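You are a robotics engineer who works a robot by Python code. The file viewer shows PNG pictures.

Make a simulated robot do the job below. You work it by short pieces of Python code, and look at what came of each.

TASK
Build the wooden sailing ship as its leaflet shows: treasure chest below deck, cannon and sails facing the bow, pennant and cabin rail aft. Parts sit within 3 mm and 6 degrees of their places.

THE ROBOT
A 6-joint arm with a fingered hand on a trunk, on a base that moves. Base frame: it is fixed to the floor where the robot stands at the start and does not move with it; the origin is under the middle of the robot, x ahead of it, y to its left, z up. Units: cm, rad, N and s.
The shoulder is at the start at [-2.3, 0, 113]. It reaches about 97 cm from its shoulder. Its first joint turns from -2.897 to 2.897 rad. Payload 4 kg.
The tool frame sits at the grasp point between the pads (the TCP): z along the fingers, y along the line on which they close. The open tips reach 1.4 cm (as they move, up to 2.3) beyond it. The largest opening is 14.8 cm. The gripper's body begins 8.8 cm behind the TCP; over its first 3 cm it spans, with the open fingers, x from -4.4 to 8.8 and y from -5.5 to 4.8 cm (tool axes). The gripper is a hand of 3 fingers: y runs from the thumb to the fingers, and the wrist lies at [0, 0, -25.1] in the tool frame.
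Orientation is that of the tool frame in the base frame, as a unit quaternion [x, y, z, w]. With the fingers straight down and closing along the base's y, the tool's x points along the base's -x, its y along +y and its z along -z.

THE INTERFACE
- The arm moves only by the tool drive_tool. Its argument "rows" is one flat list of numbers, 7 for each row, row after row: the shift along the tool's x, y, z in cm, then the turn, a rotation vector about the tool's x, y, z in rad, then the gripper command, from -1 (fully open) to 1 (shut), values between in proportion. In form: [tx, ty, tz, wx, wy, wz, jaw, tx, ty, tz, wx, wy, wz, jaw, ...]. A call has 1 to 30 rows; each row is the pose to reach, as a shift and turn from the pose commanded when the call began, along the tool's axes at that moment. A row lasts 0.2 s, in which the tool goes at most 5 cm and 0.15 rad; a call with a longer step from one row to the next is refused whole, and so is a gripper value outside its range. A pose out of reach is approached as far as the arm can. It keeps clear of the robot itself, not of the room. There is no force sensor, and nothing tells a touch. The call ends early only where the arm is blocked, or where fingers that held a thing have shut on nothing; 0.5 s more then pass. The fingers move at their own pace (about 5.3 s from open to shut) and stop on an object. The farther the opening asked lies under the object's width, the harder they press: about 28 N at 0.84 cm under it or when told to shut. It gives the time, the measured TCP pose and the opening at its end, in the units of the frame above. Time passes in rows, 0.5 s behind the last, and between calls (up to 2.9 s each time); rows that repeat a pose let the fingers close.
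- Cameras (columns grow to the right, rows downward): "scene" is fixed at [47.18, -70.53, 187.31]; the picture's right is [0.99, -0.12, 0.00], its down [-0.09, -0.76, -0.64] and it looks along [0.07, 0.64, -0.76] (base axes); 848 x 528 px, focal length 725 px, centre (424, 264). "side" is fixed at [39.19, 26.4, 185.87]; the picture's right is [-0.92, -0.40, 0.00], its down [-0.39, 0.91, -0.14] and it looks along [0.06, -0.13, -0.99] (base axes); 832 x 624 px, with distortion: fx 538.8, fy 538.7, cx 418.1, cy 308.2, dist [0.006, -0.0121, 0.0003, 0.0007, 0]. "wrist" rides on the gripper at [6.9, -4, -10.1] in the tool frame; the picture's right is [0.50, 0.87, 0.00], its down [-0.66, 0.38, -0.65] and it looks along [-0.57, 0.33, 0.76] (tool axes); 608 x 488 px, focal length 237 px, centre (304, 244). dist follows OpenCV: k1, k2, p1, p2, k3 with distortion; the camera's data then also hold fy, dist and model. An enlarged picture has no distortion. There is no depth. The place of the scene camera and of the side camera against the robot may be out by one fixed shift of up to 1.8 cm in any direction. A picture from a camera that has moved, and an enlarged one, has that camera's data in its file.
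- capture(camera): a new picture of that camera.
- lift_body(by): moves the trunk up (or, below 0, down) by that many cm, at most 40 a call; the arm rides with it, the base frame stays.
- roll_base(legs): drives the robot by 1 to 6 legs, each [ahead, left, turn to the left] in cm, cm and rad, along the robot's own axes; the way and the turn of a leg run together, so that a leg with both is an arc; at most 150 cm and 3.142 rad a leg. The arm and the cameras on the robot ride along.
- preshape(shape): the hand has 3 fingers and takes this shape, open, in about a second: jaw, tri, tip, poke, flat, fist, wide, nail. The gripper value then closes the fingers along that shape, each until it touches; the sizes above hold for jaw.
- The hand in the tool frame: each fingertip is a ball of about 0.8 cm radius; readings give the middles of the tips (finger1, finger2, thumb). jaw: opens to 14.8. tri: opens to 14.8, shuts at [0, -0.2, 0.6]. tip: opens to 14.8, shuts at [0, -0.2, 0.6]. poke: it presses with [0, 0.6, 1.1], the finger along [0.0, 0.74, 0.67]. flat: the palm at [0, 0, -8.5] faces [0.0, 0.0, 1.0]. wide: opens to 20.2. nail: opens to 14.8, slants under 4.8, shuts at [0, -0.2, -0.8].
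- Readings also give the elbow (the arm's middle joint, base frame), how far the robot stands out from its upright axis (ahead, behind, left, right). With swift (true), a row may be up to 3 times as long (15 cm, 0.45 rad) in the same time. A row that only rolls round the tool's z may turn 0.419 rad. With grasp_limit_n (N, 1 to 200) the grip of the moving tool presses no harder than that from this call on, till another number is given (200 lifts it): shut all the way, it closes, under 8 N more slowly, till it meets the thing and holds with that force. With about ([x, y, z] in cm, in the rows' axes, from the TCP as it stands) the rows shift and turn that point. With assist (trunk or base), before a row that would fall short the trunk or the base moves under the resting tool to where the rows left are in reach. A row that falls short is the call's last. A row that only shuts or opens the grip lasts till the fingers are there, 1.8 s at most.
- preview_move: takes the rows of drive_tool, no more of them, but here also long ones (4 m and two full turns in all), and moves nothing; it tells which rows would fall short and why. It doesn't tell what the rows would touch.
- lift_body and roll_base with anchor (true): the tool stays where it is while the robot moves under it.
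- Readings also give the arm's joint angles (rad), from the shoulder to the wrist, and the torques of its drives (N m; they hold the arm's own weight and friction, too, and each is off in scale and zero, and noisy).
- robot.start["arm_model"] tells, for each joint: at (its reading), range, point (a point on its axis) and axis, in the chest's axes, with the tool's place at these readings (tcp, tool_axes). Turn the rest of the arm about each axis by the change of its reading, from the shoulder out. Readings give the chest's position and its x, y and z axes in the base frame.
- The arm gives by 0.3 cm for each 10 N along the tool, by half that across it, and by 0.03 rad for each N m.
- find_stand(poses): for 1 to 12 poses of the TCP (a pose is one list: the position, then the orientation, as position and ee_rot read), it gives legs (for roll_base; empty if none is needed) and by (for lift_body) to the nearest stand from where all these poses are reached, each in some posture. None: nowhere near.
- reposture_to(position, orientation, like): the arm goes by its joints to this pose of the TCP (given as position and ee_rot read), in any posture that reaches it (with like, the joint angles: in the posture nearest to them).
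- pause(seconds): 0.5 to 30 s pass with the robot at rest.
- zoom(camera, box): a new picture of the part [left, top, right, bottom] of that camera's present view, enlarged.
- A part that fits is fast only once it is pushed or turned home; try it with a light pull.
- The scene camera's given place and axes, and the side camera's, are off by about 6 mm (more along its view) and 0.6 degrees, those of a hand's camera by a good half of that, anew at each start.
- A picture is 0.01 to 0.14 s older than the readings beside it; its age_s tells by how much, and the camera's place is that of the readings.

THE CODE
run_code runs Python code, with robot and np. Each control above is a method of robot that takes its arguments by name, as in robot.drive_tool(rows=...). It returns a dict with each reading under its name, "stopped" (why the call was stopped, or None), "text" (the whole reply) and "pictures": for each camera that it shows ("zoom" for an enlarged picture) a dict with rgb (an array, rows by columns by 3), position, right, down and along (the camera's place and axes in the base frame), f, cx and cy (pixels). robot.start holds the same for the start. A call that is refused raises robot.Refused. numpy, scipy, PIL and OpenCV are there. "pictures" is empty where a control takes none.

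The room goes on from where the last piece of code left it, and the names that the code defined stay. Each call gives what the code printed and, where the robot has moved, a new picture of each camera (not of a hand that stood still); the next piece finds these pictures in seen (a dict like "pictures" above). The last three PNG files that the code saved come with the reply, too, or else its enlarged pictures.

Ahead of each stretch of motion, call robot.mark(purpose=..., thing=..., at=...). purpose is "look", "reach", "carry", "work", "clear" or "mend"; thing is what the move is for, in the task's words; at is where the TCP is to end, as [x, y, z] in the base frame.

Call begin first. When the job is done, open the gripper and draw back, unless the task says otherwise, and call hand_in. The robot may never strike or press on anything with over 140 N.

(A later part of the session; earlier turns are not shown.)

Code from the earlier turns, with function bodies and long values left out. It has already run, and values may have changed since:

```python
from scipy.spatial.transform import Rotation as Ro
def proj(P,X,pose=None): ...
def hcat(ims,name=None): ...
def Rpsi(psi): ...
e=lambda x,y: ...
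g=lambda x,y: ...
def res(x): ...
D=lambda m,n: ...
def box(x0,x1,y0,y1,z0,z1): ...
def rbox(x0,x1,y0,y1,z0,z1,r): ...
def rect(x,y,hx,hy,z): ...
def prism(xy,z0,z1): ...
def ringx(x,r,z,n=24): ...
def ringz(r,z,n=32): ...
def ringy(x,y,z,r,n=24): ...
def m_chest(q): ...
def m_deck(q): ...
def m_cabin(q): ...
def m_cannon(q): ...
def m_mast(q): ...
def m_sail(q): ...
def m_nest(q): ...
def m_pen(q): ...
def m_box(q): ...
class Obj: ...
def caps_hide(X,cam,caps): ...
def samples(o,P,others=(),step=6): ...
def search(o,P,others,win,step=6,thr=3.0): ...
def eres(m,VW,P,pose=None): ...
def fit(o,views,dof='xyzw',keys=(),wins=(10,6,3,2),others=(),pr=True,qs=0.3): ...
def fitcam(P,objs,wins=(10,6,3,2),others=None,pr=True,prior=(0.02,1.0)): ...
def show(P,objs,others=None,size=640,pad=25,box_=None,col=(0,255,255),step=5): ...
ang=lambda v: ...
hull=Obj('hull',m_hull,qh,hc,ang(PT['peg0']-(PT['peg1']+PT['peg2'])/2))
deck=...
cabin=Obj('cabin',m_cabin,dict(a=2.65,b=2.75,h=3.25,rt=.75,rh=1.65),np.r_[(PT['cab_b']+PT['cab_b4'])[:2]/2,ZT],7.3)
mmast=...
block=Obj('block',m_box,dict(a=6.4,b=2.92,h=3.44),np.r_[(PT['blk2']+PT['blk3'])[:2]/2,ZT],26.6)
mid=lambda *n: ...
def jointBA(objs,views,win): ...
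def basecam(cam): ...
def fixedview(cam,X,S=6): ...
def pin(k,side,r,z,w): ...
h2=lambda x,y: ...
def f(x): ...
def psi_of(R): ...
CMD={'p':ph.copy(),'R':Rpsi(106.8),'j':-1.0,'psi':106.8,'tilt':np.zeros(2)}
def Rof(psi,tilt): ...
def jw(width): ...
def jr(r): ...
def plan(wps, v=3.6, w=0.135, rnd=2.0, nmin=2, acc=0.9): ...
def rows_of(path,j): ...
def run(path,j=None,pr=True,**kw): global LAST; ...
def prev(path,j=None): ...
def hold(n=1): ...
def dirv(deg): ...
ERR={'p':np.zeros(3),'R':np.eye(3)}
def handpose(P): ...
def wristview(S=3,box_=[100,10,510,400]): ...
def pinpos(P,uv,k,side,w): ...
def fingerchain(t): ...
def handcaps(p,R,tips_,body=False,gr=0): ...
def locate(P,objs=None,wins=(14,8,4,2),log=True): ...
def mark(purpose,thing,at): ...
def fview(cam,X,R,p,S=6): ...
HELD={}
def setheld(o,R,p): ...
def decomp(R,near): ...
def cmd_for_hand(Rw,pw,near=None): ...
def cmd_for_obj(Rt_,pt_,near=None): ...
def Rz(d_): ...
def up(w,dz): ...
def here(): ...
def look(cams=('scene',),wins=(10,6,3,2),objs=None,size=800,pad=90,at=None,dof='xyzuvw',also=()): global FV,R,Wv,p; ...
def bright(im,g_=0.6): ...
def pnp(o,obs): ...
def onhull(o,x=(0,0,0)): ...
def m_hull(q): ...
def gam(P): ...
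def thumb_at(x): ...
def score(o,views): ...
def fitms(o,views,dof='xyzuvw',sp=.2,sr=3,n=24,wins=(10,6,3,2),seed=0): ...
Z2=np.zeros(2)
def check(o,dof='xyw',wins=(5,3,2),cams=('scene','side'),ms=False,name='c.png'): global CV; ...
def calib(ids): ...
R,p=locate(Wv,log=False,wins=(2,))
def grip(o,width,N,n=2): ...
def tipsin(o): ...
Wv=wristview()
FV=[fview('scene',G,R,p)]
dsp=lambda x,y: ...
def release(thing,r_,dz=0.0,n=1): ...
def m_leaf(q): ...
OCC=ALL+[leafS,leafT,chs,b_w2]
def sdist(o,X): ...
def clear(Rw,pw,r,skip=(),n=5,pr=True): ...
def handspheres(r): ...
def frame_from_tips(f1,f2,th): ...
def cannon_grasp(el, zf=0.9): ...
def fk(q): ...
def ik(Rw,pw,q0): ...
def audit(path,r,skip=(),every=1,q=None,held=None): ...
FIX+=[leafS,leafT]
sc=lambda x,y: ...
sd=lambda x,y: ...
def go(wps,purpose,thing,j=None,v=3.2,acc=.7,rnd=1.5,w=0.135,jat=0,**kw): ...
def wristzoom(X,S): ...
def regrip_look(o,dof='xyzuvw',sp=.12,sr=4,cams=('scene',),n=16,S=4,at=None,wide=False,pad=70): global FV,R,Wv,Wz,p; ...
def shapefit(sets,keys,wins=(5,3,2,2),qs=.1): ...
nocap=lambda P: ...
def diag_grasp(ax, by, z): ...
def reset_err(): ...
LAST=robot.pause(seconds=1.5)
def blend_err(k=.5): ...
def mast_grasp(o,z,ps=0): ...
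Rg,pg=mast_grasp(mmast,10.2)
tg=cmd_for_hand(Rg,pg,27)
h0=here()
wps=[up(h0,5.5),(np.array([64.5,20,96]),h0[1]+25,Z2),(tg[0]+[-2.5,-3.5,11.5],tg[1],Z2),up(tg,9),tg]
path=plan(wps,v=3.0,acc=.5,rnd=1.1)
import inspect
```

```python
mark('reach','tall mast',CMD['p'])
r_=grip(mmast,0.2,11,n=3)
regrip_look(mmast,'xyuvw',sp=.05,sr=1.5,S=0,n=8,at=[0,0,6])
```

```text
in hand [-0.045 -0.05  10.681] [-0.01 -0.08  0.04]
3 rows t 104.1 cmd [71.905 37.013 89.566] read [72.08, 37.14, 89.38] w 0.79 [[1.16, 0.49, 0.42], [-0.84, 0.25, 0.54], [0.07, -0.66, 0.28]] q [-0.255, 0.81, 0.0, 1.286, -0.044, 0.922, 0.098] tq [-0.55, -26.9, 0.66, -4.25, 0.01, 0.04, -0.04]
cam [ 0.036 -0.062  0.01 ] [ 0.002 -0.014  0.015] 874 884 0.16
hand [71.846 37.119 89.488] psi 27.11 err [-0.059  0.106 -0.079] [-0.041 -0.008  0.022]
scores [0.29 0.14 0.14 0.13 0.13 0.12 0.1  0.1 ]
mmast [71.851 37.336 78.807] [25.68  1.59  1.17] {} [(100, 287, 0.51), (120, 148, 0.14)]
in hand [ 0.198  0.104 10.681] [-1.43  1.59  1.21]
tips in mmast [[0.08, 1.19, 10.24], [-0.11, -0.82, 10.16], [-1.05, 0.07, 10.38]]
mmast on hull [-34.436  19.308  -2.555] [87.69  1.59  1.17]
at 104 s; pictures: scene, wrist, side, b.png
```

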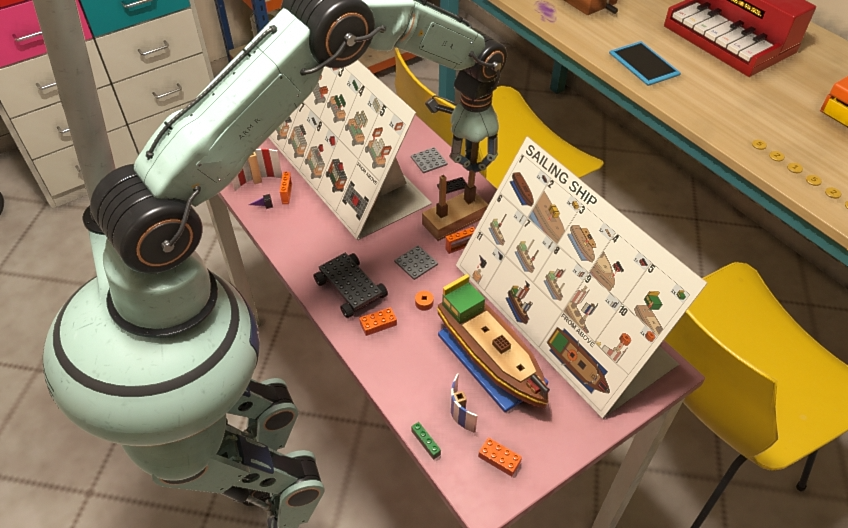

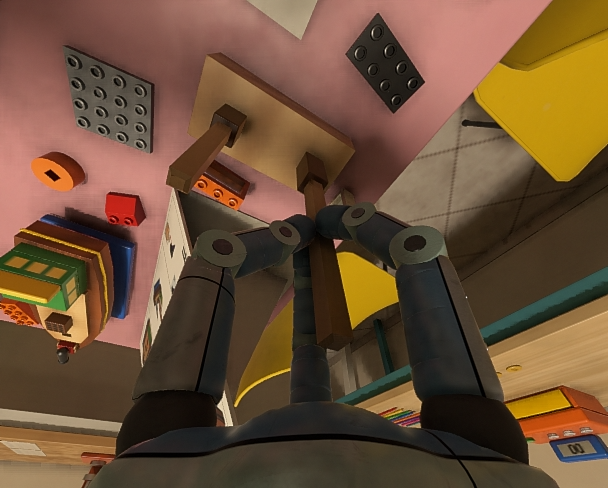

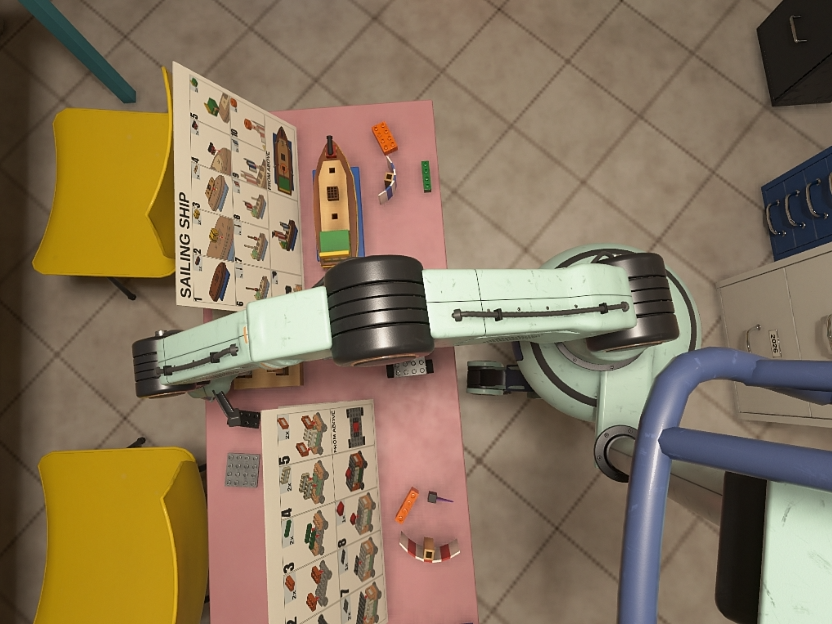

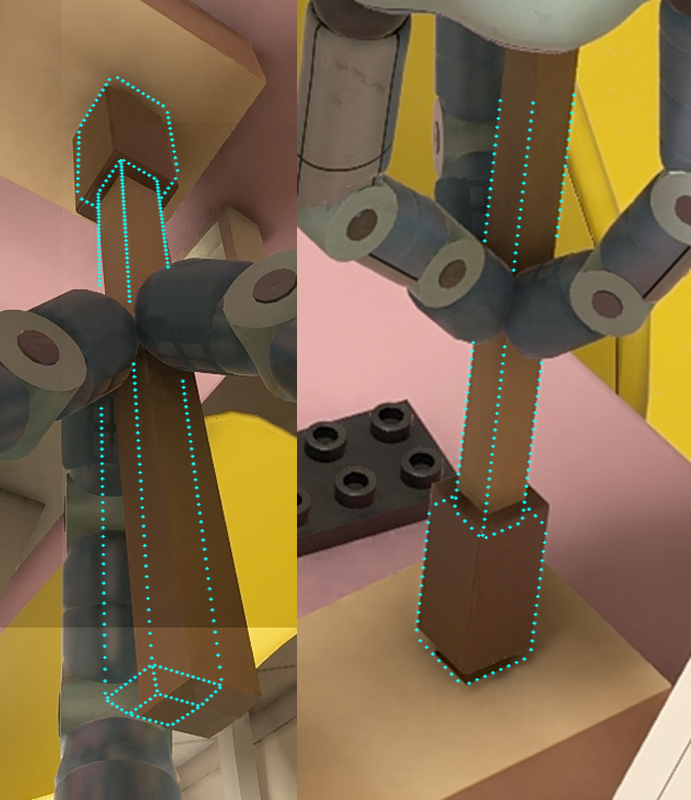

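```python
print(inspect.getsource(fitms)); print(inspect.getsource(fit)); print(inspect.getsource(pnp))
mmast.p=np.array([71.85,37.08,79.0]); mmast.R=Rz(27.1)@Ro.from_euler('y',2,degrees=True).as_matrix()
fitms(mmast,[Wz]+FV,'xyzuvw',n=30,sp=.1,sr=2)
tipsin(mmast)
hcat([bright(show(P,[mmast],OCC,1000,90),.6) for P in [Wz]+FV],'b.png')
```

```text
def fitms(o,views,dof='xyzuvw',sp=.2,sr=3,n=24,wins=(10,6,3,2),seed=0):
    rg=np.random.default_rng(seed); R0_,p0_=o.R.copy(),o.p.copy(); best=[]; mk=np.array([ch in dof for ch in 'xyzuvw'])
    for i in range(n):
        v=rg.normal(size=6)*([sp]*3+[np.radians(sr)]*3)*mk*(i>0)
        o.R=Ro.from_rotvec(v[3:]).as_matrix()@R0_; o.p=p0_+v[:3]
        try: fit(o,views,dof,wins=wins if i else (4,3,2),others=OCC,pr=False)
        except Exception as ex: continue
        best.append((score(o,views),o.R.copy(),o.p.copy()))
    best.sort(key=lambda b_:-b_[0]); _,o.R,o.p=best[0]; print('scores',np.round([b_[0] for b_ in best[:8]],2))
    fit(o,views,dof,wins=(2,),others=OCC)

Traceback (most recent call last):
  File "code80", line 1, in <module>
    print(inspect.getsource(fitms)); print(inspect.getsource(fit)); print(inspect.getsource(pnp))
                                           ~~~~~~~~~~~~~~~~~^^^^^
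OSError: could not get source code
at 104 s; pictures: none, as the robot has not moved
```

```python
mmast.p=np.array([71.85,37.08,79.0]); mmast.R=Rz(27.1)@Ro.from_euler('y',2,degrees=True).as_matrix()
fitms(mmast,[Wz]+FV,'xyzuvw',n=30,sp=.1,sr=2)
tipsin(mmast)
hcat([bright(show(P,[mmast],OCC,1000,90),.6) for P in [Wz]+FV],'b.png')
```

```text
scores [0.61 0.61 0.61 0.61 0.61 0.61 0.57 0.52]
mmast [71.82  37.142 79.052] [25.98  2.99 -0.59] {} [(242, 291, 0.1), (125, 145, 0.12)]
tips in mmast [[-0.04, 1.03, 10.04], [-0.24, -0.97, 9.89], [-1.18, -0.08, 10.11]]
at 104 s; pictures: b.png
```

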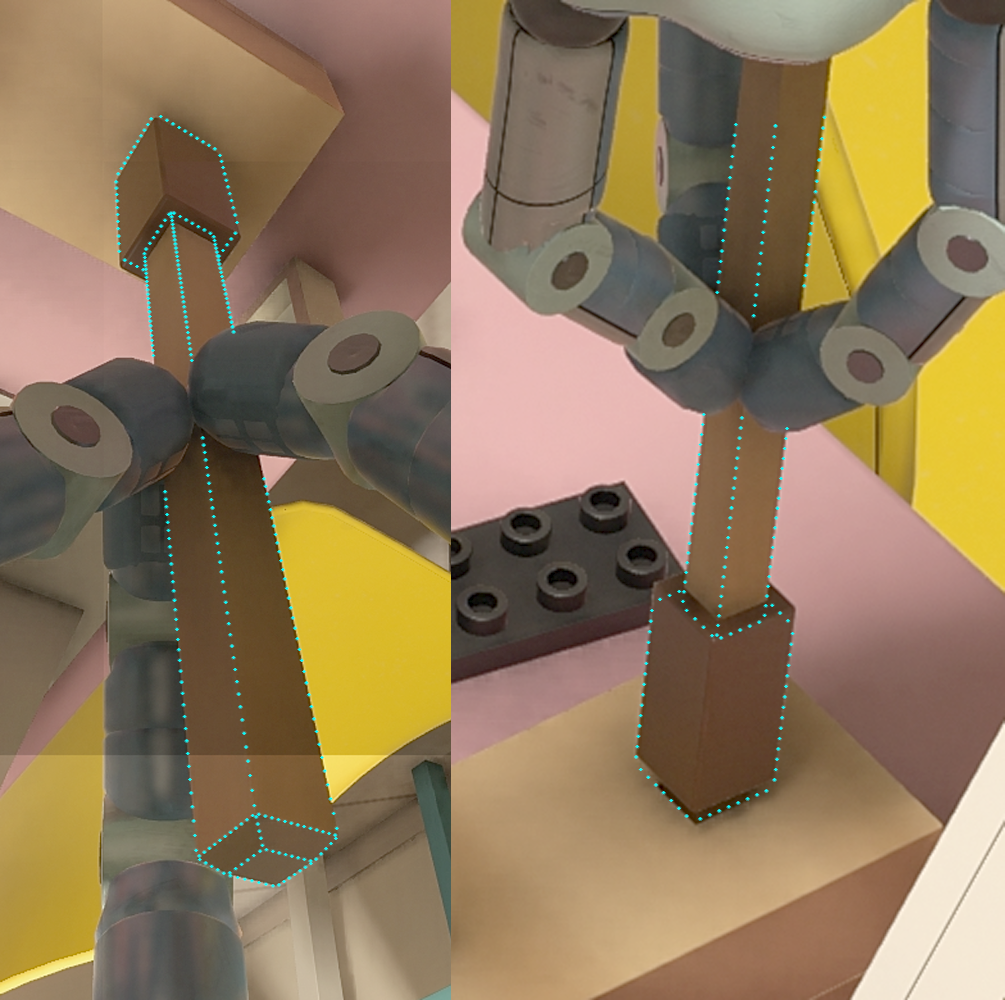

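```python
c_=robot.capture(camera='wrist'); print(c_['text'][:1500]); print(c_.keys())
print(LAST['text'])
```

```text
taken
dict_keys(['stopped', 'text', 'taken', 'pictures'])
clock: 104.1
position: [72.08, 37.14, 89.38]
ee_rot: [0.521, 0.854, 0.0, 0.0]
width: 0.79
shape: jaw
fingertips: [[1.16, 0.49, 0.42], [-0.84, 0.25, 0.54], [0.07, -0.66, 0.28]]
joint angles: [-0.255, 0.81, 0.0, 1.286, -0.044, 0.922, 0.098]
joint torques: [-0.55, -26.9, 0.66, -4.25, 0.01, 0.04, -0.04]
elbow: [46.99, 21.33, 132.33]
joints allow a turn about the tool's z of: [2.793, -2.967]
trunk travel left (down, up): [-27.9, 3.8]
robot x, y, heading: [21.32, 5.46, 0.297]
stands out: [63.3, 27.5, 33.7, 26.0]
chest position: [15.94, 4.06, 113.35]
chest axes: [[0.9492, 0.2877, -0.1275], [-0.2901, 0.957, 0.0], [0.122, 0.037, 0.9918]]
at 104 s; pictures: none, as the robot has not moved
```

```python
import cv2
from PIL import Image
def tipview(S=6,cams=('scene',),name='c.png',g=.45):
    T=np.array(LAST['fingertips'])@R.T+p; X=T.mean(0); ims=[]
    for P in [wristzoom(X,S)]+[fixedview(c_,X,12) for c_ in cams]:
        im=np.ascontiguousarray((255*(np.asarray(P['rgb'],float)/255)**g).astype(np.uint8))
        for t_,col in zip(T,[(255,0,0),(0,255,0),(0,128,255)]):
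            u=proj(P,t_); d=np.linalg.norm(t_-P['pose'][1]); cv2.circle(im,(int(u[0]),int(u[1])),int(P['f']*.8/d),col,1); cv2.circle(im,(int(u[0]),int(u[1])),2,col,-1)
        ims.append(Image.fromarray(im))
    W_=sum(i.width for i in ims); out=Image.new('RGB',(W_,max(i.height for i in ims))); x=0
    for i in ims: out.paste(i,(x,0)); x+=i.width
    out.save(name)
tipview(S=4,g=.7)
```

```text
at 104 s; pictures: c.png
```

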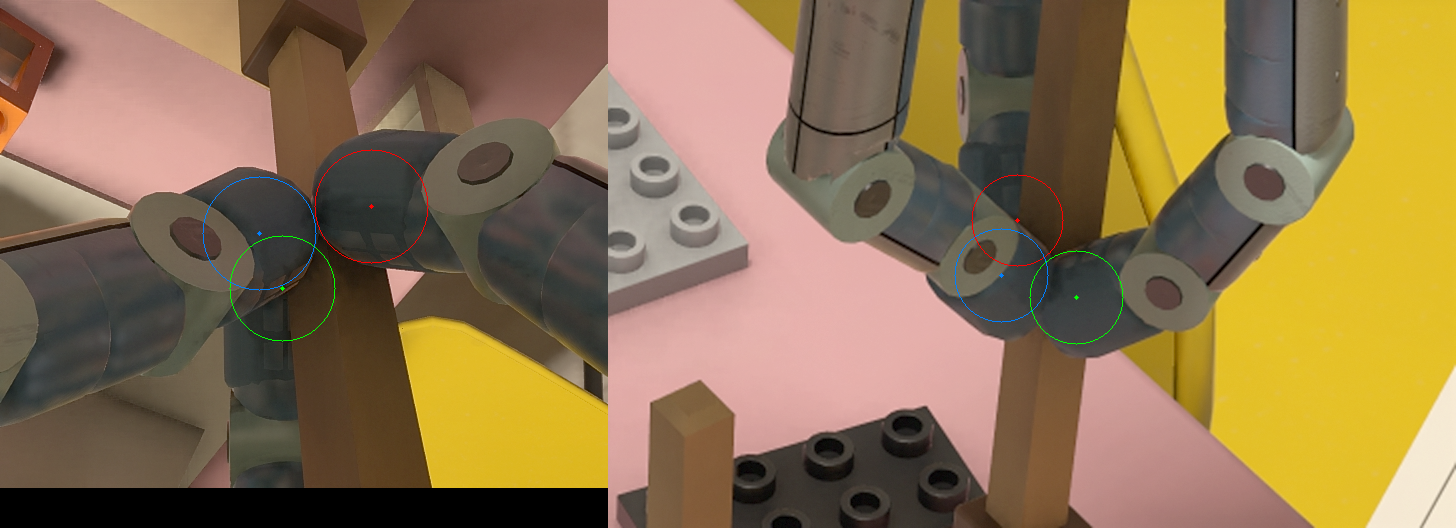

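```python
mmast.p=mmast.p+[0,0,.25]
fitms(mmast,[Wz]+FV,'xyzuvw',n=30,sp=.08,sr=1,wins=(6,4,3,2))
tipsin(mmast); setheld(mmast,R,p)
b0=(block.p.copy(),block.R.copy()); fit(block,[Wz]+FV,'xyzuvw',wins=(4,3,2),others=OCC); print(b0[0]); block.p,block.R=b0
hcat([bright(show(P,[mmast],OCC,1000,90),.6) for P in [Wz]+FV],'b.png')
```

```text
scores [0.61 0.61 0.61 0.61 0.61 0.59 0.58 0.58]
mmast [71.82  37.142 79.052] [25.98  2.99 -0.59] {} [(242, 291, 0.1), (125, 145, 0.12)]
tips in mmast [[-0.04, 1.03, 10.04], [-0.24, -0.97, 9.89], [-1.18, -0.08, 10.11]]
in hand [ 0.039 -0.011 10.435] [-1.12  2.98 -0.55]
block [68.678 35.479 75.201] [26.98 -0.04  0.21] {} [(289, 290, 0.08), (131, 131, 0.14)]
[68.675 35.467 75.195]
at 104 s; pictures: b.png
```

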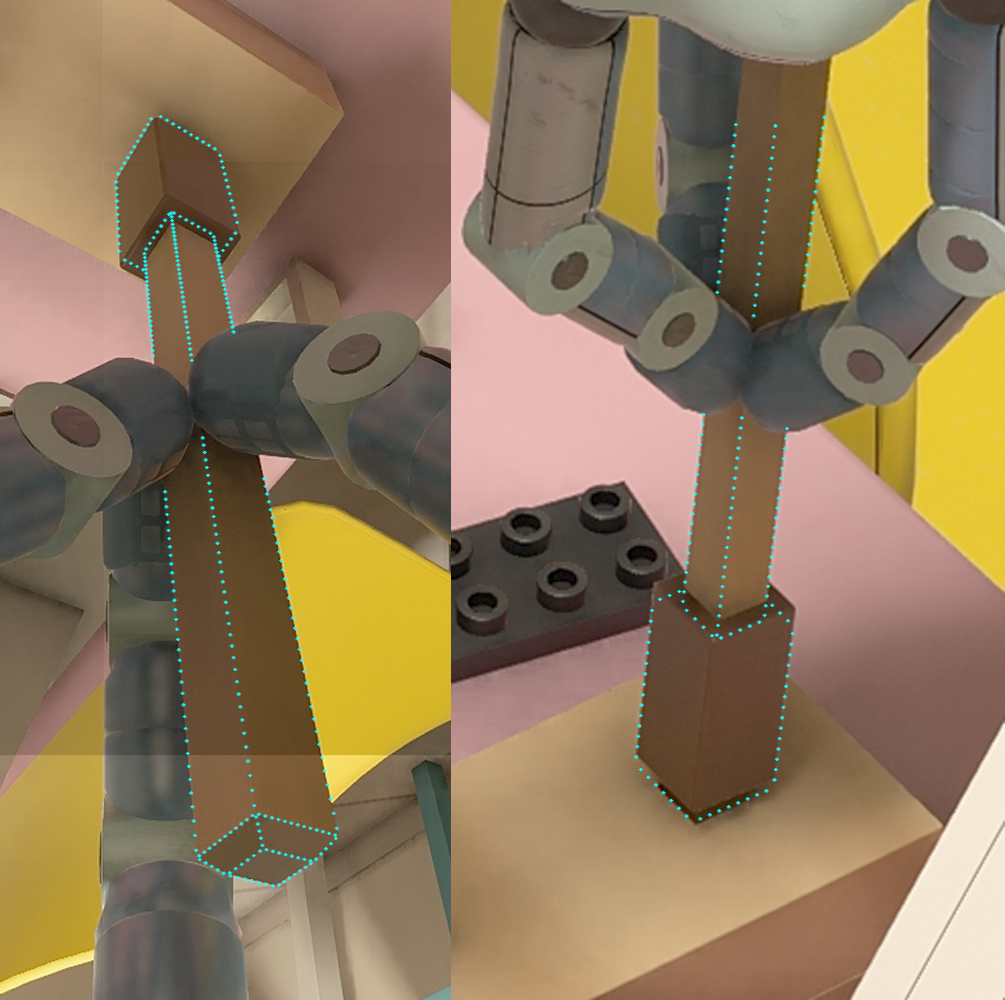

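```python
ax=mmast.R[:,2].copy(); ax[:2]*=.7
go([(CMD['p']+1.3*ax,None)],'carry','tall mast',v=.6,acc=.3)
regrip_look(mmast,'xyzuvw',sp=.1,sr=1.5,S=0,n=16,at=[0,0,4])
```

```text
5 rows t 105.5 cmd [71.943 37.042 90.864] read [72.13, 37.18, 90.63] w 0.79 [[1.07, 0.62, 0.44], [-0.84, 0.25, 0.54], [-0.05, -0.61, 0.38]] q [-0.255, 0.789, 0.0, 1.283, -0.042, 0.946, 0.098] tq [-0.7, -26.72, 0.63, -4.52, -0.01, 0.07, -0.03]
cam [-0.003  0.016  0.007] [-0.026 -0.038  0.095] 887 900 0.15
hand [71.856 37.111 90.879] psi 27.11 err [-0.087  0.069  0.015] [-0.045  0.008  0.029]
scores [0.56 0.56 0.54 0.52 0.28 0.27 0.26 0.25]
mmast [71.877 37.139 80.422] [20.8   2.97 -0.71] {} [(235, 300, 0.12), (126, 162, 0.11)]
in hand [ 0.022  0.035 10.457] [-6.32  2.95 -0.67]
tips in mmast [[-0.05, 0.99, 10.04], [-0.2, -0.95, 9.91], [-1.15, -0.26, 10.03]]
mmast on hull [-34.25   19.238  -0.94 ] [82.8   2.97 -0.71]
at 106 s; pictures: scene, wrist, side, b.png
```

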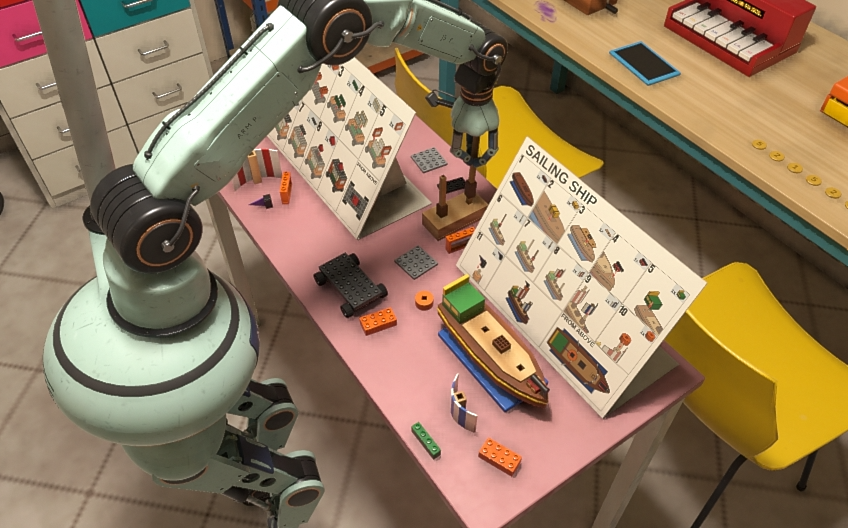

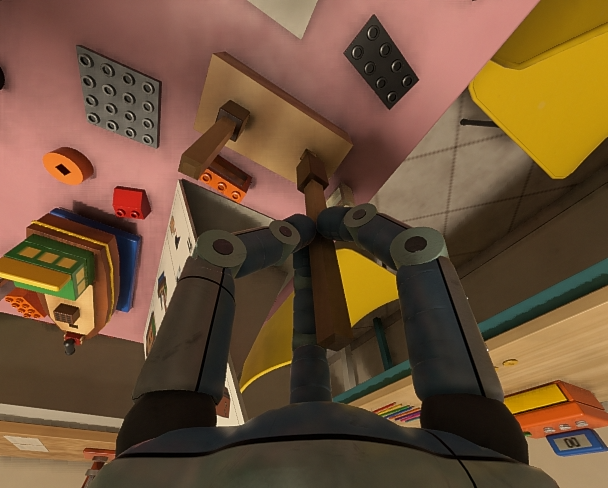

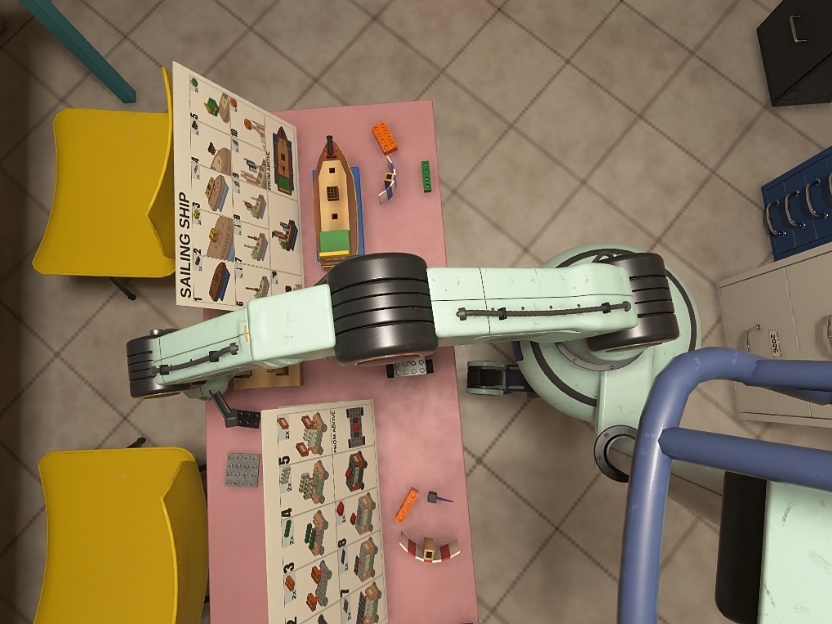

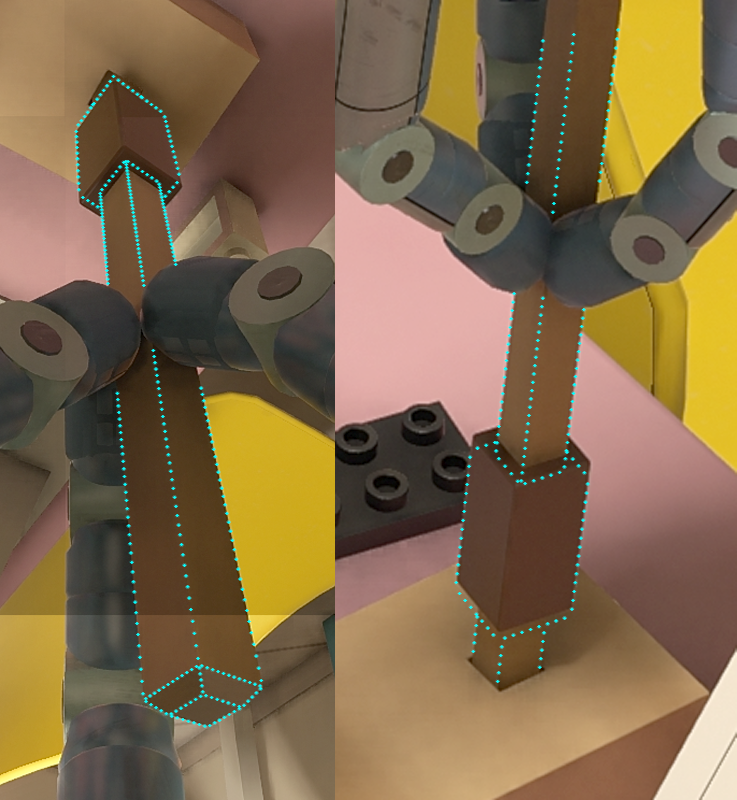

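```python
print([ (k,np.round(v,2)) for k,v in mmast.q.items()] if isinstance(mmast.q,dict) else mmast.q); print(hull.q, deck.q)
Hs=dict(HELD); HELD['R']=HELD['R']@Rz(-3)
reset_err()
tg=cmd_for_obj(hull.R@Rz(90),hull.w([-4.5,0,.61])); print(tg)
wps=[(CMD['p']+2.6*ax,None),(np.array([70.3,32,100.]),29,tg[2]*.2),(np.array([67.5,20,102.]),31,tg[2]*.5),(np.array([68.3,6,101.5]),tg[1]-1,tg[2]*.9),up(tg,7),up(tg,4.0)]
path=plan(wps,v=2.6,acc=.35,rnd=1.2); print(len(path)); audit(path,1.0,skip=(mmast,),held=mmast)
```

```text
[('p', np.float64(0.5)), ('pt', np.float64(0.3)), ('c', np.float64(0.21)), ('H', np.float64(16.41)), ('cw', np.float64(0.89)), ('ch', np.float64(3.77)), ('F', np.float64(2.6))]
{'hx': np.float64(2.5137358066781217), 'hy': np.float64(1.5118542611855579), 'xf': 5.2, 'xm': -4.5, 'hh': np.float64(0.5365148885693675), 'xp': 9.2, 'xs': -11.0, 'ys': 1.5, 'ph': np.float64(0.40238451031294065), 'pt': np.float64(0.25381908736659065), 'h1': np.float64(0.864695700249934), 'h2': np.float64(1.0239375551829055), 'x0': np.float64(-14.184523318002167), 'y0': np.float64(3.388336203114097), 'x1': np.float64(-9.963483949008626), 'y1': np.float64(3.992368951938169), 'x2': np.float64(-2.015337092414543), 'y2': np.float64(4.2910610090931725), 'x3': np.float64(4.006038439026794), 'y3': np.float64(3.889009134353002), 'x4': np.float64(7.992543723886431), 'y4': np.float64(2.692972044003467), 'x5': np.float64(11.001431660780796), 'y5': np.float64(1.188169059194685), 'x6': np.float64(12.191693891896698), 'y6': np.float64(0.19437377465601785)} {'x0': np.float64(-7.936072278720174), 'x1': np.float64(3.630610774054324), 'x2': np.float64(6.917693858497731), 'w': np.float64(2.785127680877598), 'w2': np.float64(1.6953742936799165), 't': np.float64(1.179678643395593), 'z0': np.float64(0.5791610066053877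), 'd': np.float64(4.850738695846372), 'hh': np.float64(0.5860686034835068), 'xk': np.float64(-0.3979179041247311), 'kx': np.float64(1.2635706124359396), 'ky': np.float64(1.092855597933534), 'kh': np.float64(1.341683617734322)}
(array([68.439,  1.329, 92.392]), np.float64(37.29152544189983), array([ 0.037, -0.038]))
25
0 [71.9 37.  91.  27.1] [-0.25  0.79  1.27 -0.04  0.96  0.1 ] [(2.29, 'leafT', 'cam'), (4.31, 'fmast', 'th0')] (-0.76, 'block')
1 [72.  37.  91.6 27.1] [-0.25  0.78  1.27 -0.04  0.96  0.09] [(2.42, 'leafT', 'cam'), (4.53, 'fmast', 'th0')] (-0.24, 'block')
2 [72.  37.  92.4 27.1] [-0.25  0.77  1.27 -0.04  0.98  0.09] [(2.71, 'leafT', 'cam'), (4.84, 'fmast', 'th0')] (0.61, 'block')
3 [71.9 36.7 93.5 27.2] [-0.25  0.75  1.28 -0.04  0.99  0.09] [(3.15, 'leafT', 'cam'), (5.47, 'fmast', 'th0')] (1.73, 'block')
4 [71.7 36.  94.8 27.5] [-0.24  0.71  1.3  -0.04  1.    0.07] [(3.67, 'leafT', 'cam'), (5.0, 'leafS', 'f2j')] (3.02, 'block')
5 [71.3 34.9 96.3 27.9] [-0.23  0.67  1.34 -0.03  1.    0.05] [(4.5, 'leafT', 'cam'), (4.61, 'leafS', 'f21')] (4.17, 'fmast')
6 [70.8 33.5 98.1 28.4] [-0.21  0.61  1.39 -0.03  1.01  0.03] [(4.75, 'leafS', 'f21'), (5.98, 'leafT', 'cam')] (3.17, 'fmast')
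7 [70.3 31.8 99.8 29. ] [-0.19  0.56  1.44 -0.03  1.01 -0.01] [(5.51, 'leafS', 'f2j'), (7.83, 'leafT', 'cam')] (2.4, 'fmast')
8 [ 69.7  29.4 100.4  29.4] [-0.16  0.51  1.51 -0.02  0.99 -0.05] [(6.2, 'leafS', 'f2j'), (9.28, 'leafT', 'cam')] (4.13, 'leafS')
9 [ 69.1  26.9 100.8  29.8] [-0.12  0.46  1.57 -0.01  0.96 -0.1 ] [(7.33, 'leafS', 'f2j'), (10.79, 'leafT', 'f1j')] (3.21, 'leafS')
10 [ 68.5  24.4 101.3  30.3] [-0.08  0.42  1.64 -0.    0.94 -0.15] [(8.94, 'leafS', 'f2j'), (12.37, 'leafT', 'f1j')] (3.82, 'leafS')
11 [ 68.   21.9 101.7  30.7] [-0.04  0.38  1.69  0.01  0.92 -0.21] [(10.6, 'leafS', 'f2j'), (14.21, 'leafT', 'f1j')] (5.32, 'leafS')
12 [ 67.6  19.4 101.9  31.3] [ 0.01  0.35  1.74  0.02  0.91 -0.27] [(12.02, 'leafS', 'f2j'), (15.94, 'cabin', 'th0')] (6.72, 'leafS')
13 [ 67.7  16.8 101.9  32.2] [ 0.06  0.33  1.76  0.03  0.89 -0.35] [(12.96, 'leafS', 'f2j'), (14.7, 'cabin', 'th0')] (5.89, 'cabin')
14 [ 67.8  14.2 101.8  33.2] [ 0.12  0.33  1.78  0.05  0.88 -0.43] [(13.84, 'leafS', 'f2j'), (14.07, 'cabin', 'th0')] (3.81, 'cabin')
15 [ 68.   11.6 101.7  34.2] [ 0.18  0.32  1.79  0.06  0.87 -0.51] [(13.73, 'cabin', 'th0'), (14.71, 'leafS', 'f2j')] (2.5, 'cabin')
16 [ 68.1   9.  101.6  35.1] [ 0.23  0.32  1.8   0.08  0.87 -0.6 ] [(13.71, 'cabin', 'f10'), (15.59, 'leafS', 'f2j')] (2.45, 'cabin')
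17 [ 68.3   6.5 101.4  36.1] [ 0.29  0.32  1.8   0.09  0.86 -0.68] [(13.84, 'cabin', 'f10'), (16.41, 'leafS', 'f2j')] (3.62, 'cabin')
18 [ 68.3   4.3 100.7  36.6] [ 0.33  0.34  1.81  0.1   0.84 -0.74] [(13.66, 'cabin', 'f10'), (16.23, 'cannon', 'f20')] (3.07, 'cabin')
19 [68.4  2.6 99.9 37. ] [ 0.37  0.35  1.81  0.11  0.83 -0.79] [(13.62, 'cabin', 'f10'), (14.99, 'cannon', 'f20')] (3.18, 'cabin')
20 [68.4  1.7 99.  37.2] [ 0.39  0.37  1.82  0.12  0.8  -0.83] [(13.12, 'cabin', 'f10'), (14.09, 'cannon', 'f20')] (3.34, 'cabin')
21 [68.4  1.4 97.9 37.3] [ 0.4   0.39  1.83  0.13  0.78 -0.84] [(12.16, 'cabin', 'f10'), (13.42, 'deck', 'f20')] (2.94, 'deck')
22 [68.4  1.3 97.1 37.3] [ 0.4   0.4   1.83  0.13  0.76 -0.84] [(11.35, 'cabin', 'f10'), (12.58, 'deck', 'f20')] (2.1, 'deck')
23 [68.4  1.3 96.6 37.3] [ 0.39  0.41  1.84  0.13  0.75 -0.84] [(10.85, 'cabin', 'f10'), (12.07, 'deck', 'f20')] (1.58, 'deck')
24 [68.4  1.3 96.4 37.3] [ 0.39  0.41  1.84  0.13  0.74 -0.84] [(10.68, 'cabin', 'f10'), (11.89, 'deck', 'f20')] (1.4, 'deck')
at 106 s; pictures: none, as the robot has not moved
```

```python
wps[0]=(CMD['p']+2.9*ax,None)
go(wps,'carry','tall mast',v=2.6,acc=.35,rnd=1.2)
regrip_look(mmast,'xyzuvw',sp=.15,sr=2,S=0,n=24,at=[0,0,1])
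```

```text
26 rows t 111.0 cmd [68.439  1.329 96.392] read [68.62, 1.49, 96.06] w 0.83 [[1.23, 0.49, 0.34], [-0.87, 0.2, 0.45], [0.06, -0.57, 0.28]] q [0.389, 0.412, 0.0, 1.843, 0.124, 0.735, -0.829] tq [0.75, -20.53, 0.85, -3.84, -0.04, -0.05, -0.05]
cam [-0.35   0.077 -0.263] [ 0.063  0.199 -0.053] 1221 1283 0.28
hand [68.476  1.519 96.363] psi 37.03 err [ 0.037  0.19  -0.029] [-0.35   0.077 -0.263]
scores [0.57 0.57 0.54 0.54 0.34 0.32 0.3  0.29]
mmast [68.575  1.703 85.96 ] [29.44  1.94 -0.19] {} [(263, 313, 0.15), (107, 157, 0.11)]
in hand [ 0.068 -0.307 10.4  ] [-7.62  4.64 -0.66]
tips in mmast [[-0.18, 1.14, 10.09], [-0.18, -0.98, 9.96], [-1.08, -0.16, 10.06]]
mmast on hull [-4.509 -0.309  4.598] [91.45  1.94 -0.19]
at 111 s; pictures: scene, wrist, side, b.png
```

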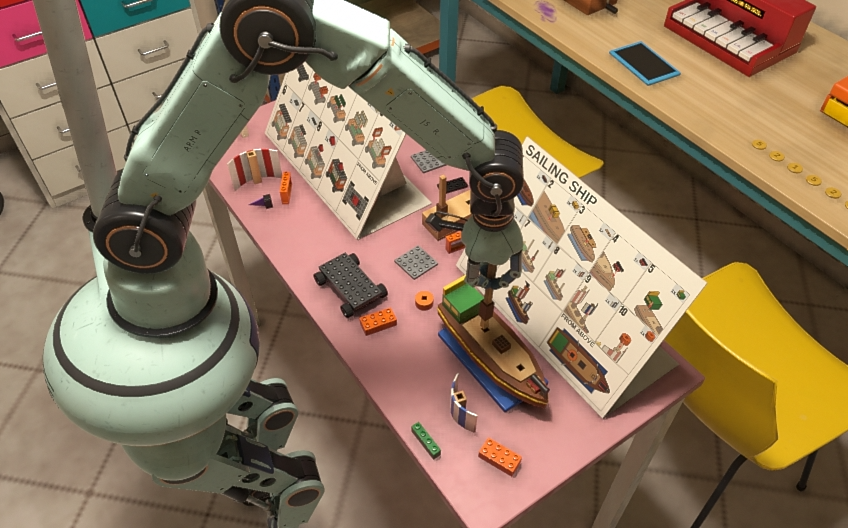

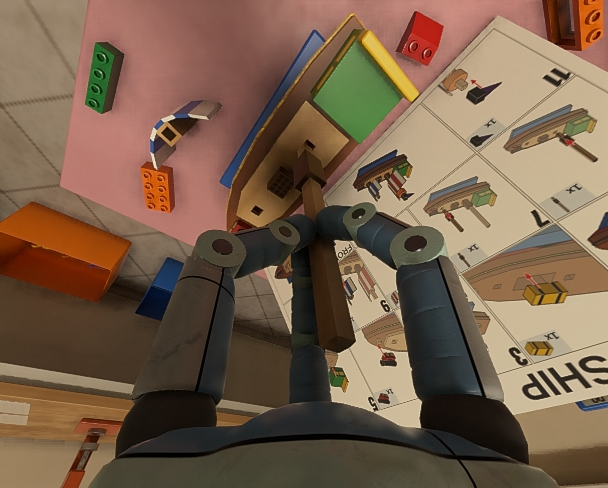

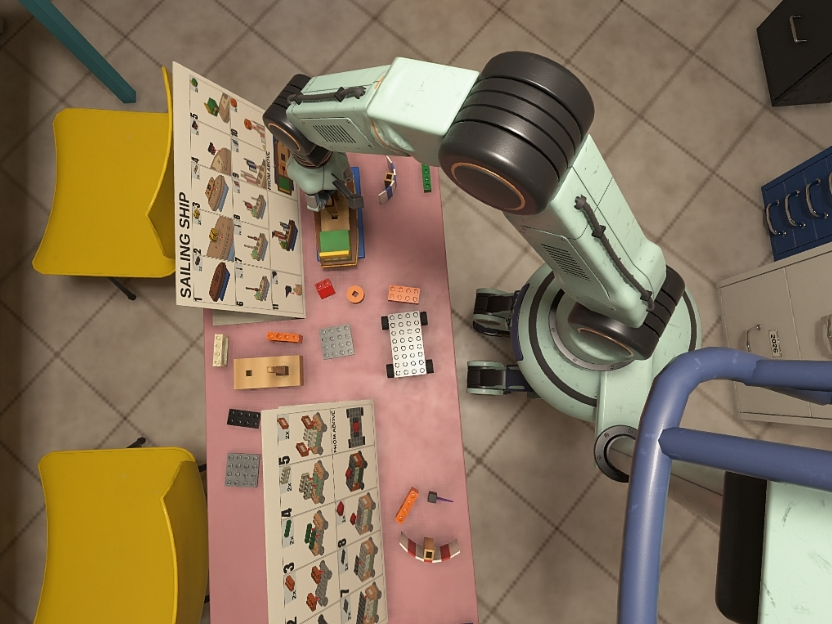

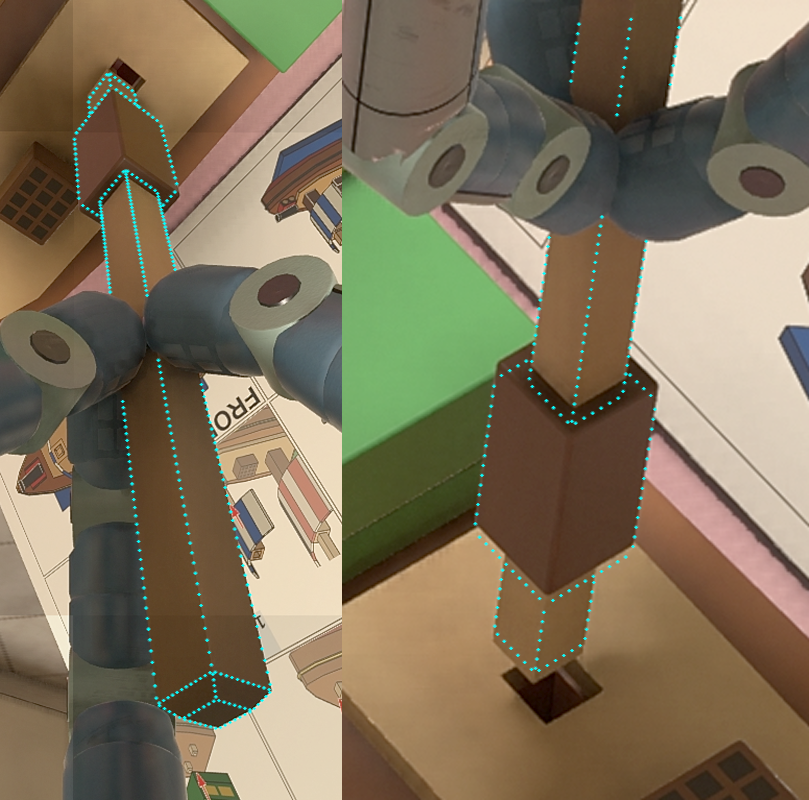

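```python
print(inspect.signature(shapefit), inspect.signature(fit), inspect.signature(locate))
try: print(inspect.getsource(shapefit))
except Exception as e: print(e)
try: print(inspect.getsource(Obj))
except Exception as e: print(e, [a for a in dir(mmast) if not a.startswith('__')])
Wz2=wristzoom(mmast.w([0,0,0]),6); S2=gam(fixedview('scene',mmast.w([0,0,0]),10))
hcat([bright(show(P,[mmast,deck],OCC,900,box_=[0,0,P['rgb'].shape[1],P['rgb'].shape[0]]),.9) for P in [Wz2,S2]],'b.png')
```

```text
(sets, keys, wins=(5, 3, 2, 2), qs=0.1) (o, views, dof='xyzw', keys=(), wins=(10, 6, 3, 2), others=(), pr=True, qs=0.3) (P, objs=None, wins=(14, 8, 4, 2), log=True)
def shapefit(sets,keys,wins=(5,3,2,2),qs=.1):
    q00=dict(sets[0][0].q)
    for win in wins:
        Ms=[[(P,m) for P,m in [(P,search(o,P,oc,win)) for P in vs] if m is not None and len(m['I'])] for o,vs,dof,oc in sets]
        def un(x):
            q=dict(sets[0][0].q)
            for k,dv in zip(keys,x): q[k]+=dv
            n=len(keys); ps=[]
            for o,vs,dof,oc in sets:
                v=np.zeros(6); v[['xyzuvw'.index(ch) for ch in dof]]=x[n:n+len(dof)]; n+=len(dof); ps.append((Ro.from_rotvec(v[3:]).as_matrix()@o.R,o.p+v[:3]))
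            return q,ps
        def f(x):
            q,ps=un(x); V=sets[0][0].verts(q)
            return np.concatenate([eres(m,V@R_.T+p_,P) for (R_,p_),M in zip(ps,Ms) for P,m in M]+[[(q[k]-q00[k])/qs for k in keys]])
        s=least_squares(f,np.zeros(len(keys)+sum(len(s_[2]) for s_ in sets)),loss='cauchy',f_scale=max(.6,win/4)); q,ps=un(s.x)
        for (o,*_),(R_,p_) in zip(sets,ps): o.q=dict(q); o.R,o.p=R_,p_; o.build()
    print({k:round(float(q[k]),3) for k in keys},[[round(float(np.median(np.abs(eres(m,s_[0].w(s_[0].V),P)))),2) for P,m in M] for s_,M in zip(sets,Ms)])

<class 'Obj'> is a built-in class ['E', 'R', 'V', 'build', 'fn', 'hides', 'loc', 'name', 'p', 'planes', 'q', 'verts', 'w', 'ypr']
at 111 s; pictures: b.png
```

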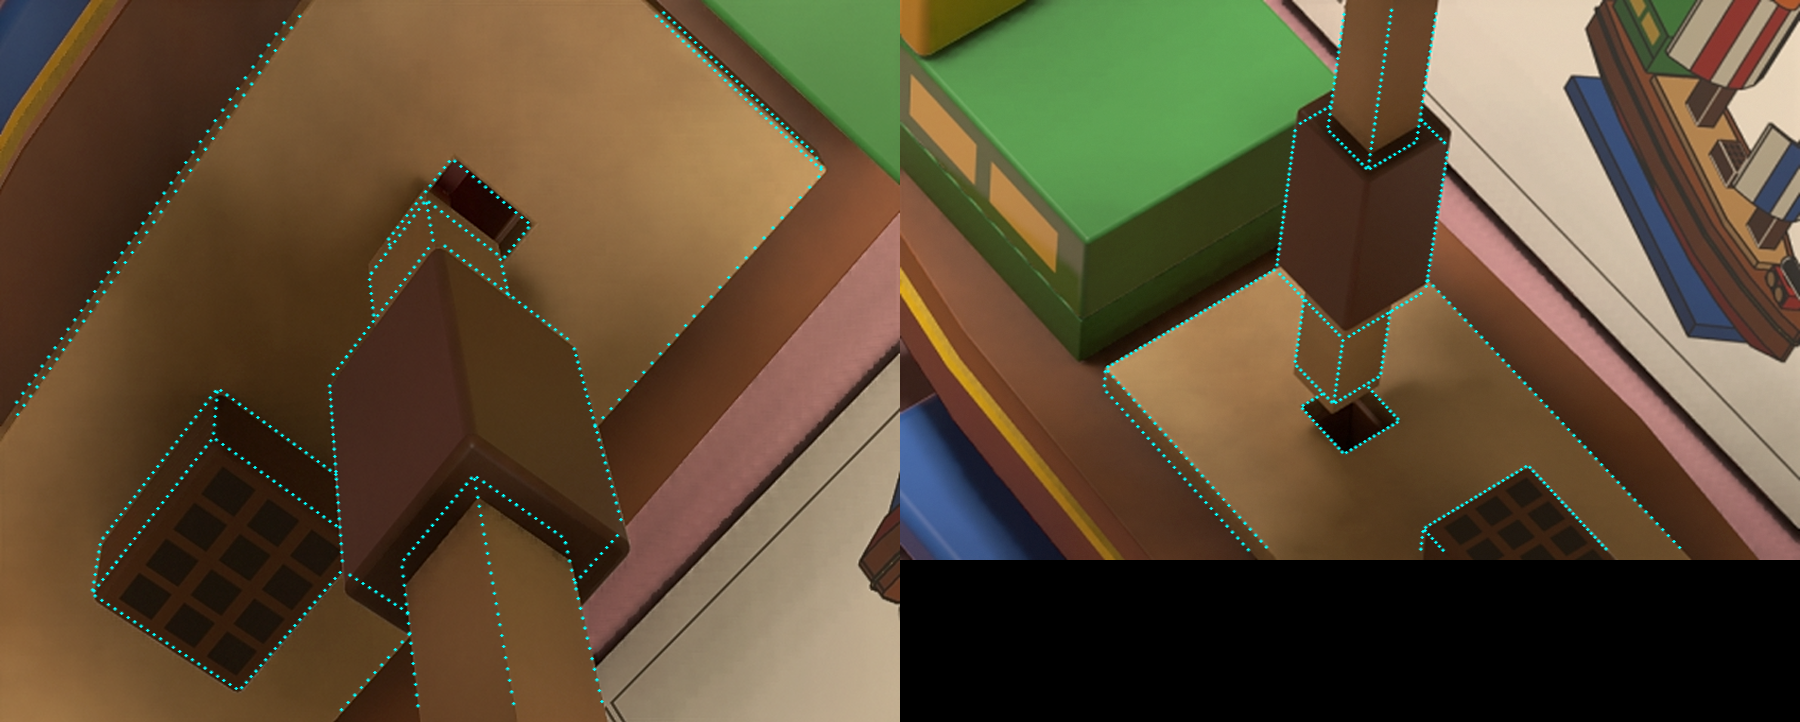

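```python
FIXall=list(FIX); FIX[:]=[o for o in FIX if o.name not in ('leafS','leafT')]
mmast.q.update(ch=4.02,F=2.85,H=16.35); mmast.build(); mmast.p=mmast.p+[0,0,.06]; setheld(mmast,R,p)
regrip_look(mmast,'xyzuvw',sp=.05,sr=.5,S=6,n=6,at=[0,0,0],wide=True)
shapefit([(mmast,[Wz,gam(Wv)]+FV,'xyzuvw',OCC)],['ch','F','H','cw'],wins=(4,3,2,2),qs=.3)
setheld(mmast,R,p); onhull(mmast,[0,0,-mmast.q['F']])
hcat([bright(show(P,[mmast,deck],OCC,900,box_=[0,0,P['rgb'].shape[1],P['rgb'].shape[0]]),.9) for P in [Wz,S2]],'b.png')
```

```text
in hand [ 0.068 -0.305 10.34 ] [-7.62  4.64 -0.66]
cam [-0.013  0.043  0.018] [ 0.017  0.005 -0.003] 1159 1204 0.27
hand [68.487  1.525 96.355] psi 37.05 err [ 0.047  0.196 -0.037] [-0.363  0.121 -0.245]
scores [0.63 0.63 0.63 0.63 0.63 0.63]
mmast [68.574  1.72  86.113] [29.59  1.97 -0.15] {} [(178, 207, 0.18), (128, 147, 0.24), (260, 320, 0.12)]
in hand [ 0.08  -0.294 10.239] [-7.49  4.63 -0.62]
tips in mmast [[-0.17, 1.13, 9.93], [-0.18, -0.98, 9.8], [-1.07, -0.16, 9.9]]
mmast on hull [-4.524 -0.302  4.751] [91.59  1.97 -0.15]
{'ch': 3.974, 'F': 3.107, 'H': 16.33, 'cw': 0.898} [[0.16, 0.13, 0.21]]
in hand [ 0.08  -0.293 10.202] [-7.54  4.63 -0.63]
mmast on hull [-4.513 -0.409  1.683] [91.54  1.98 -0.15]
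at 111 s; pictures: b.png
```

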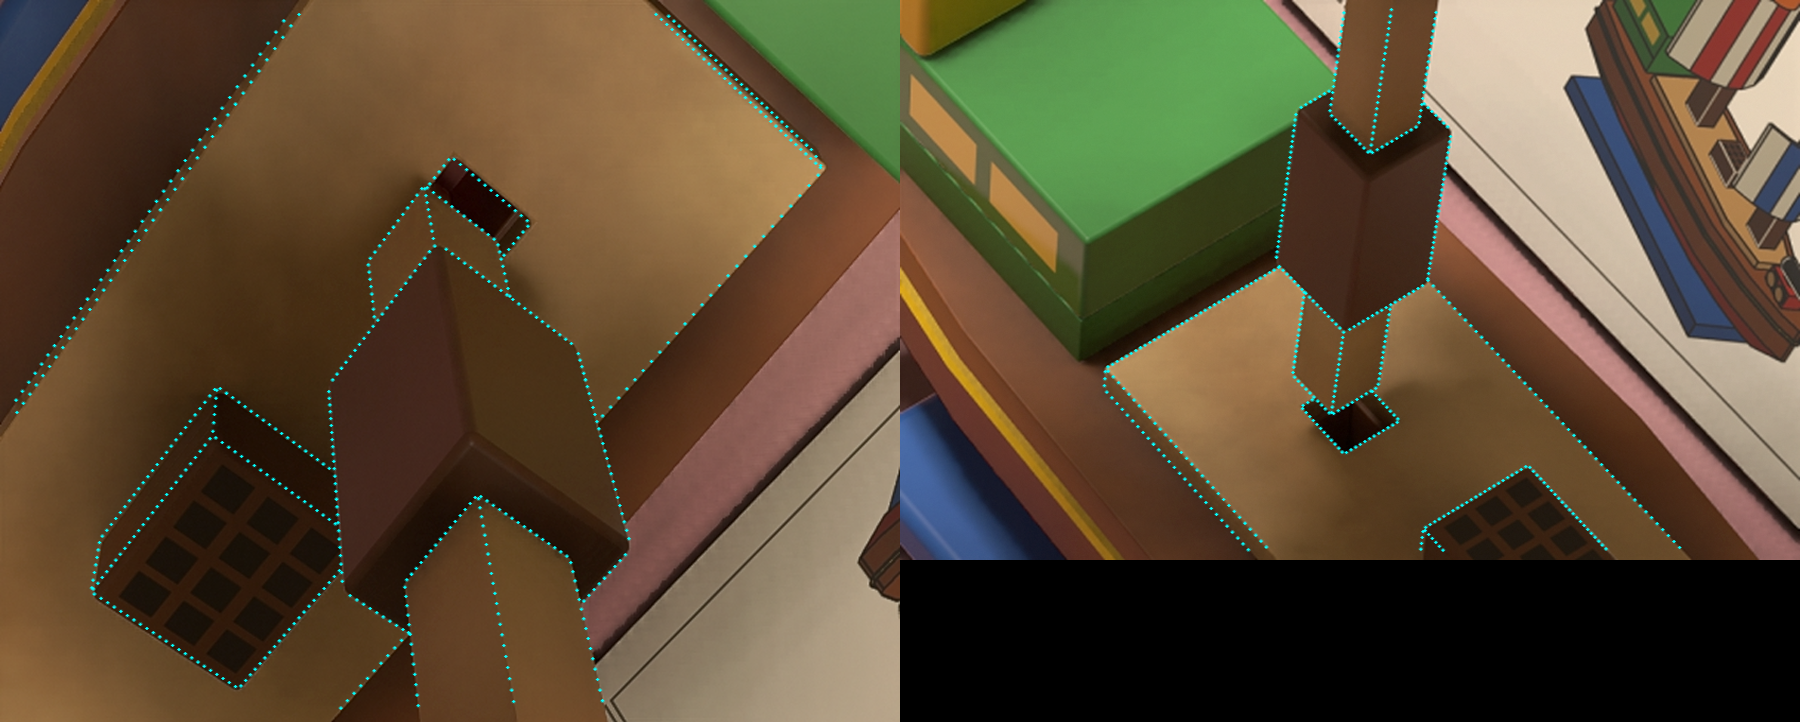

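```python
blend_err(.3)
tg=cmd_for_obj(hull.R@Rz(90),hull.w([-4.51,0.02,.61])); print(tg)
go([up(tg,3.35)],'carry','tall mast',v=.4,acc=.2,w=.02)
regrip_look(mmast,'xyzuvw',sp=.08,sr=.8,S=6,n=10,at=[0,0,0],wide=True); onhull(mmast,[0,0,-mmast.q['F']])
def two(o2=(),S=10,at=None,name='b.png',g=.9):
    S2=gam(fixedview('scene',at,S)); hcat([bright(show(P,list(o2),OCC,900,box_=[0,0,P['rgb'].shape[1],P['rgb'].shape[0]]),g) for P in [Wz,S2]],name)
two([mmast,deck],at=mmast.p)
```

```text
(array([68.438,  1.31 , 92.184]), np.float64(35.67467573519583), array([ 0.052, -0.068]))
6 rows t 112.7 cmd [68.438  1.31  95.534] read [68.68, 1.47, 95.32] w 0.81 [[1.22, 0.6, 0.52], [-0.87, 0.2, 0.45], [0.01, -0.51, 0.3]] q [0.403, 0.417, 0.0, 1.868, 0.173, 0.688, -0.862] tq [0.76, -20.43, 0.67, -3.86, 0.02, 0.0, -0.05]
cam [0.275 0.19  0.31 ] [ 0.092 -0.13   0.061] 1133 1174 0.26
hand [68.548  1.44  95.534] psi 35.79 err [ 0.11  0.13 -0.  ] [0.02  0.274 0.139]
scores [0.7  0.7  0.7  0.7  0.7  0.7  0.7  0.62]
mmast [68.895  1.801 85.301] [27.8   0.65 -0.1 ] {} [(205, 213, 0.19), (143, 148, 0.24), (265, 319, 0.16)]
in hand [ 0.028 -0.344 10.24 ] [-8.06  5.24 -1.1 ]
tips in mmast [[-0.12, 1.13, 9.77], [-0.23, -1.0, 9.79], [-1.07, -0.23, 9.88]]
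mmast on hull [-4.446  0.019  3.939] [89.81  0.65 -0.1 ]
mmast on hull [-4.441 -0.016  0.832] [89.81  0.65 -0.1 ]
at 113 s; pictures: scene, wrist, side, b.png
```

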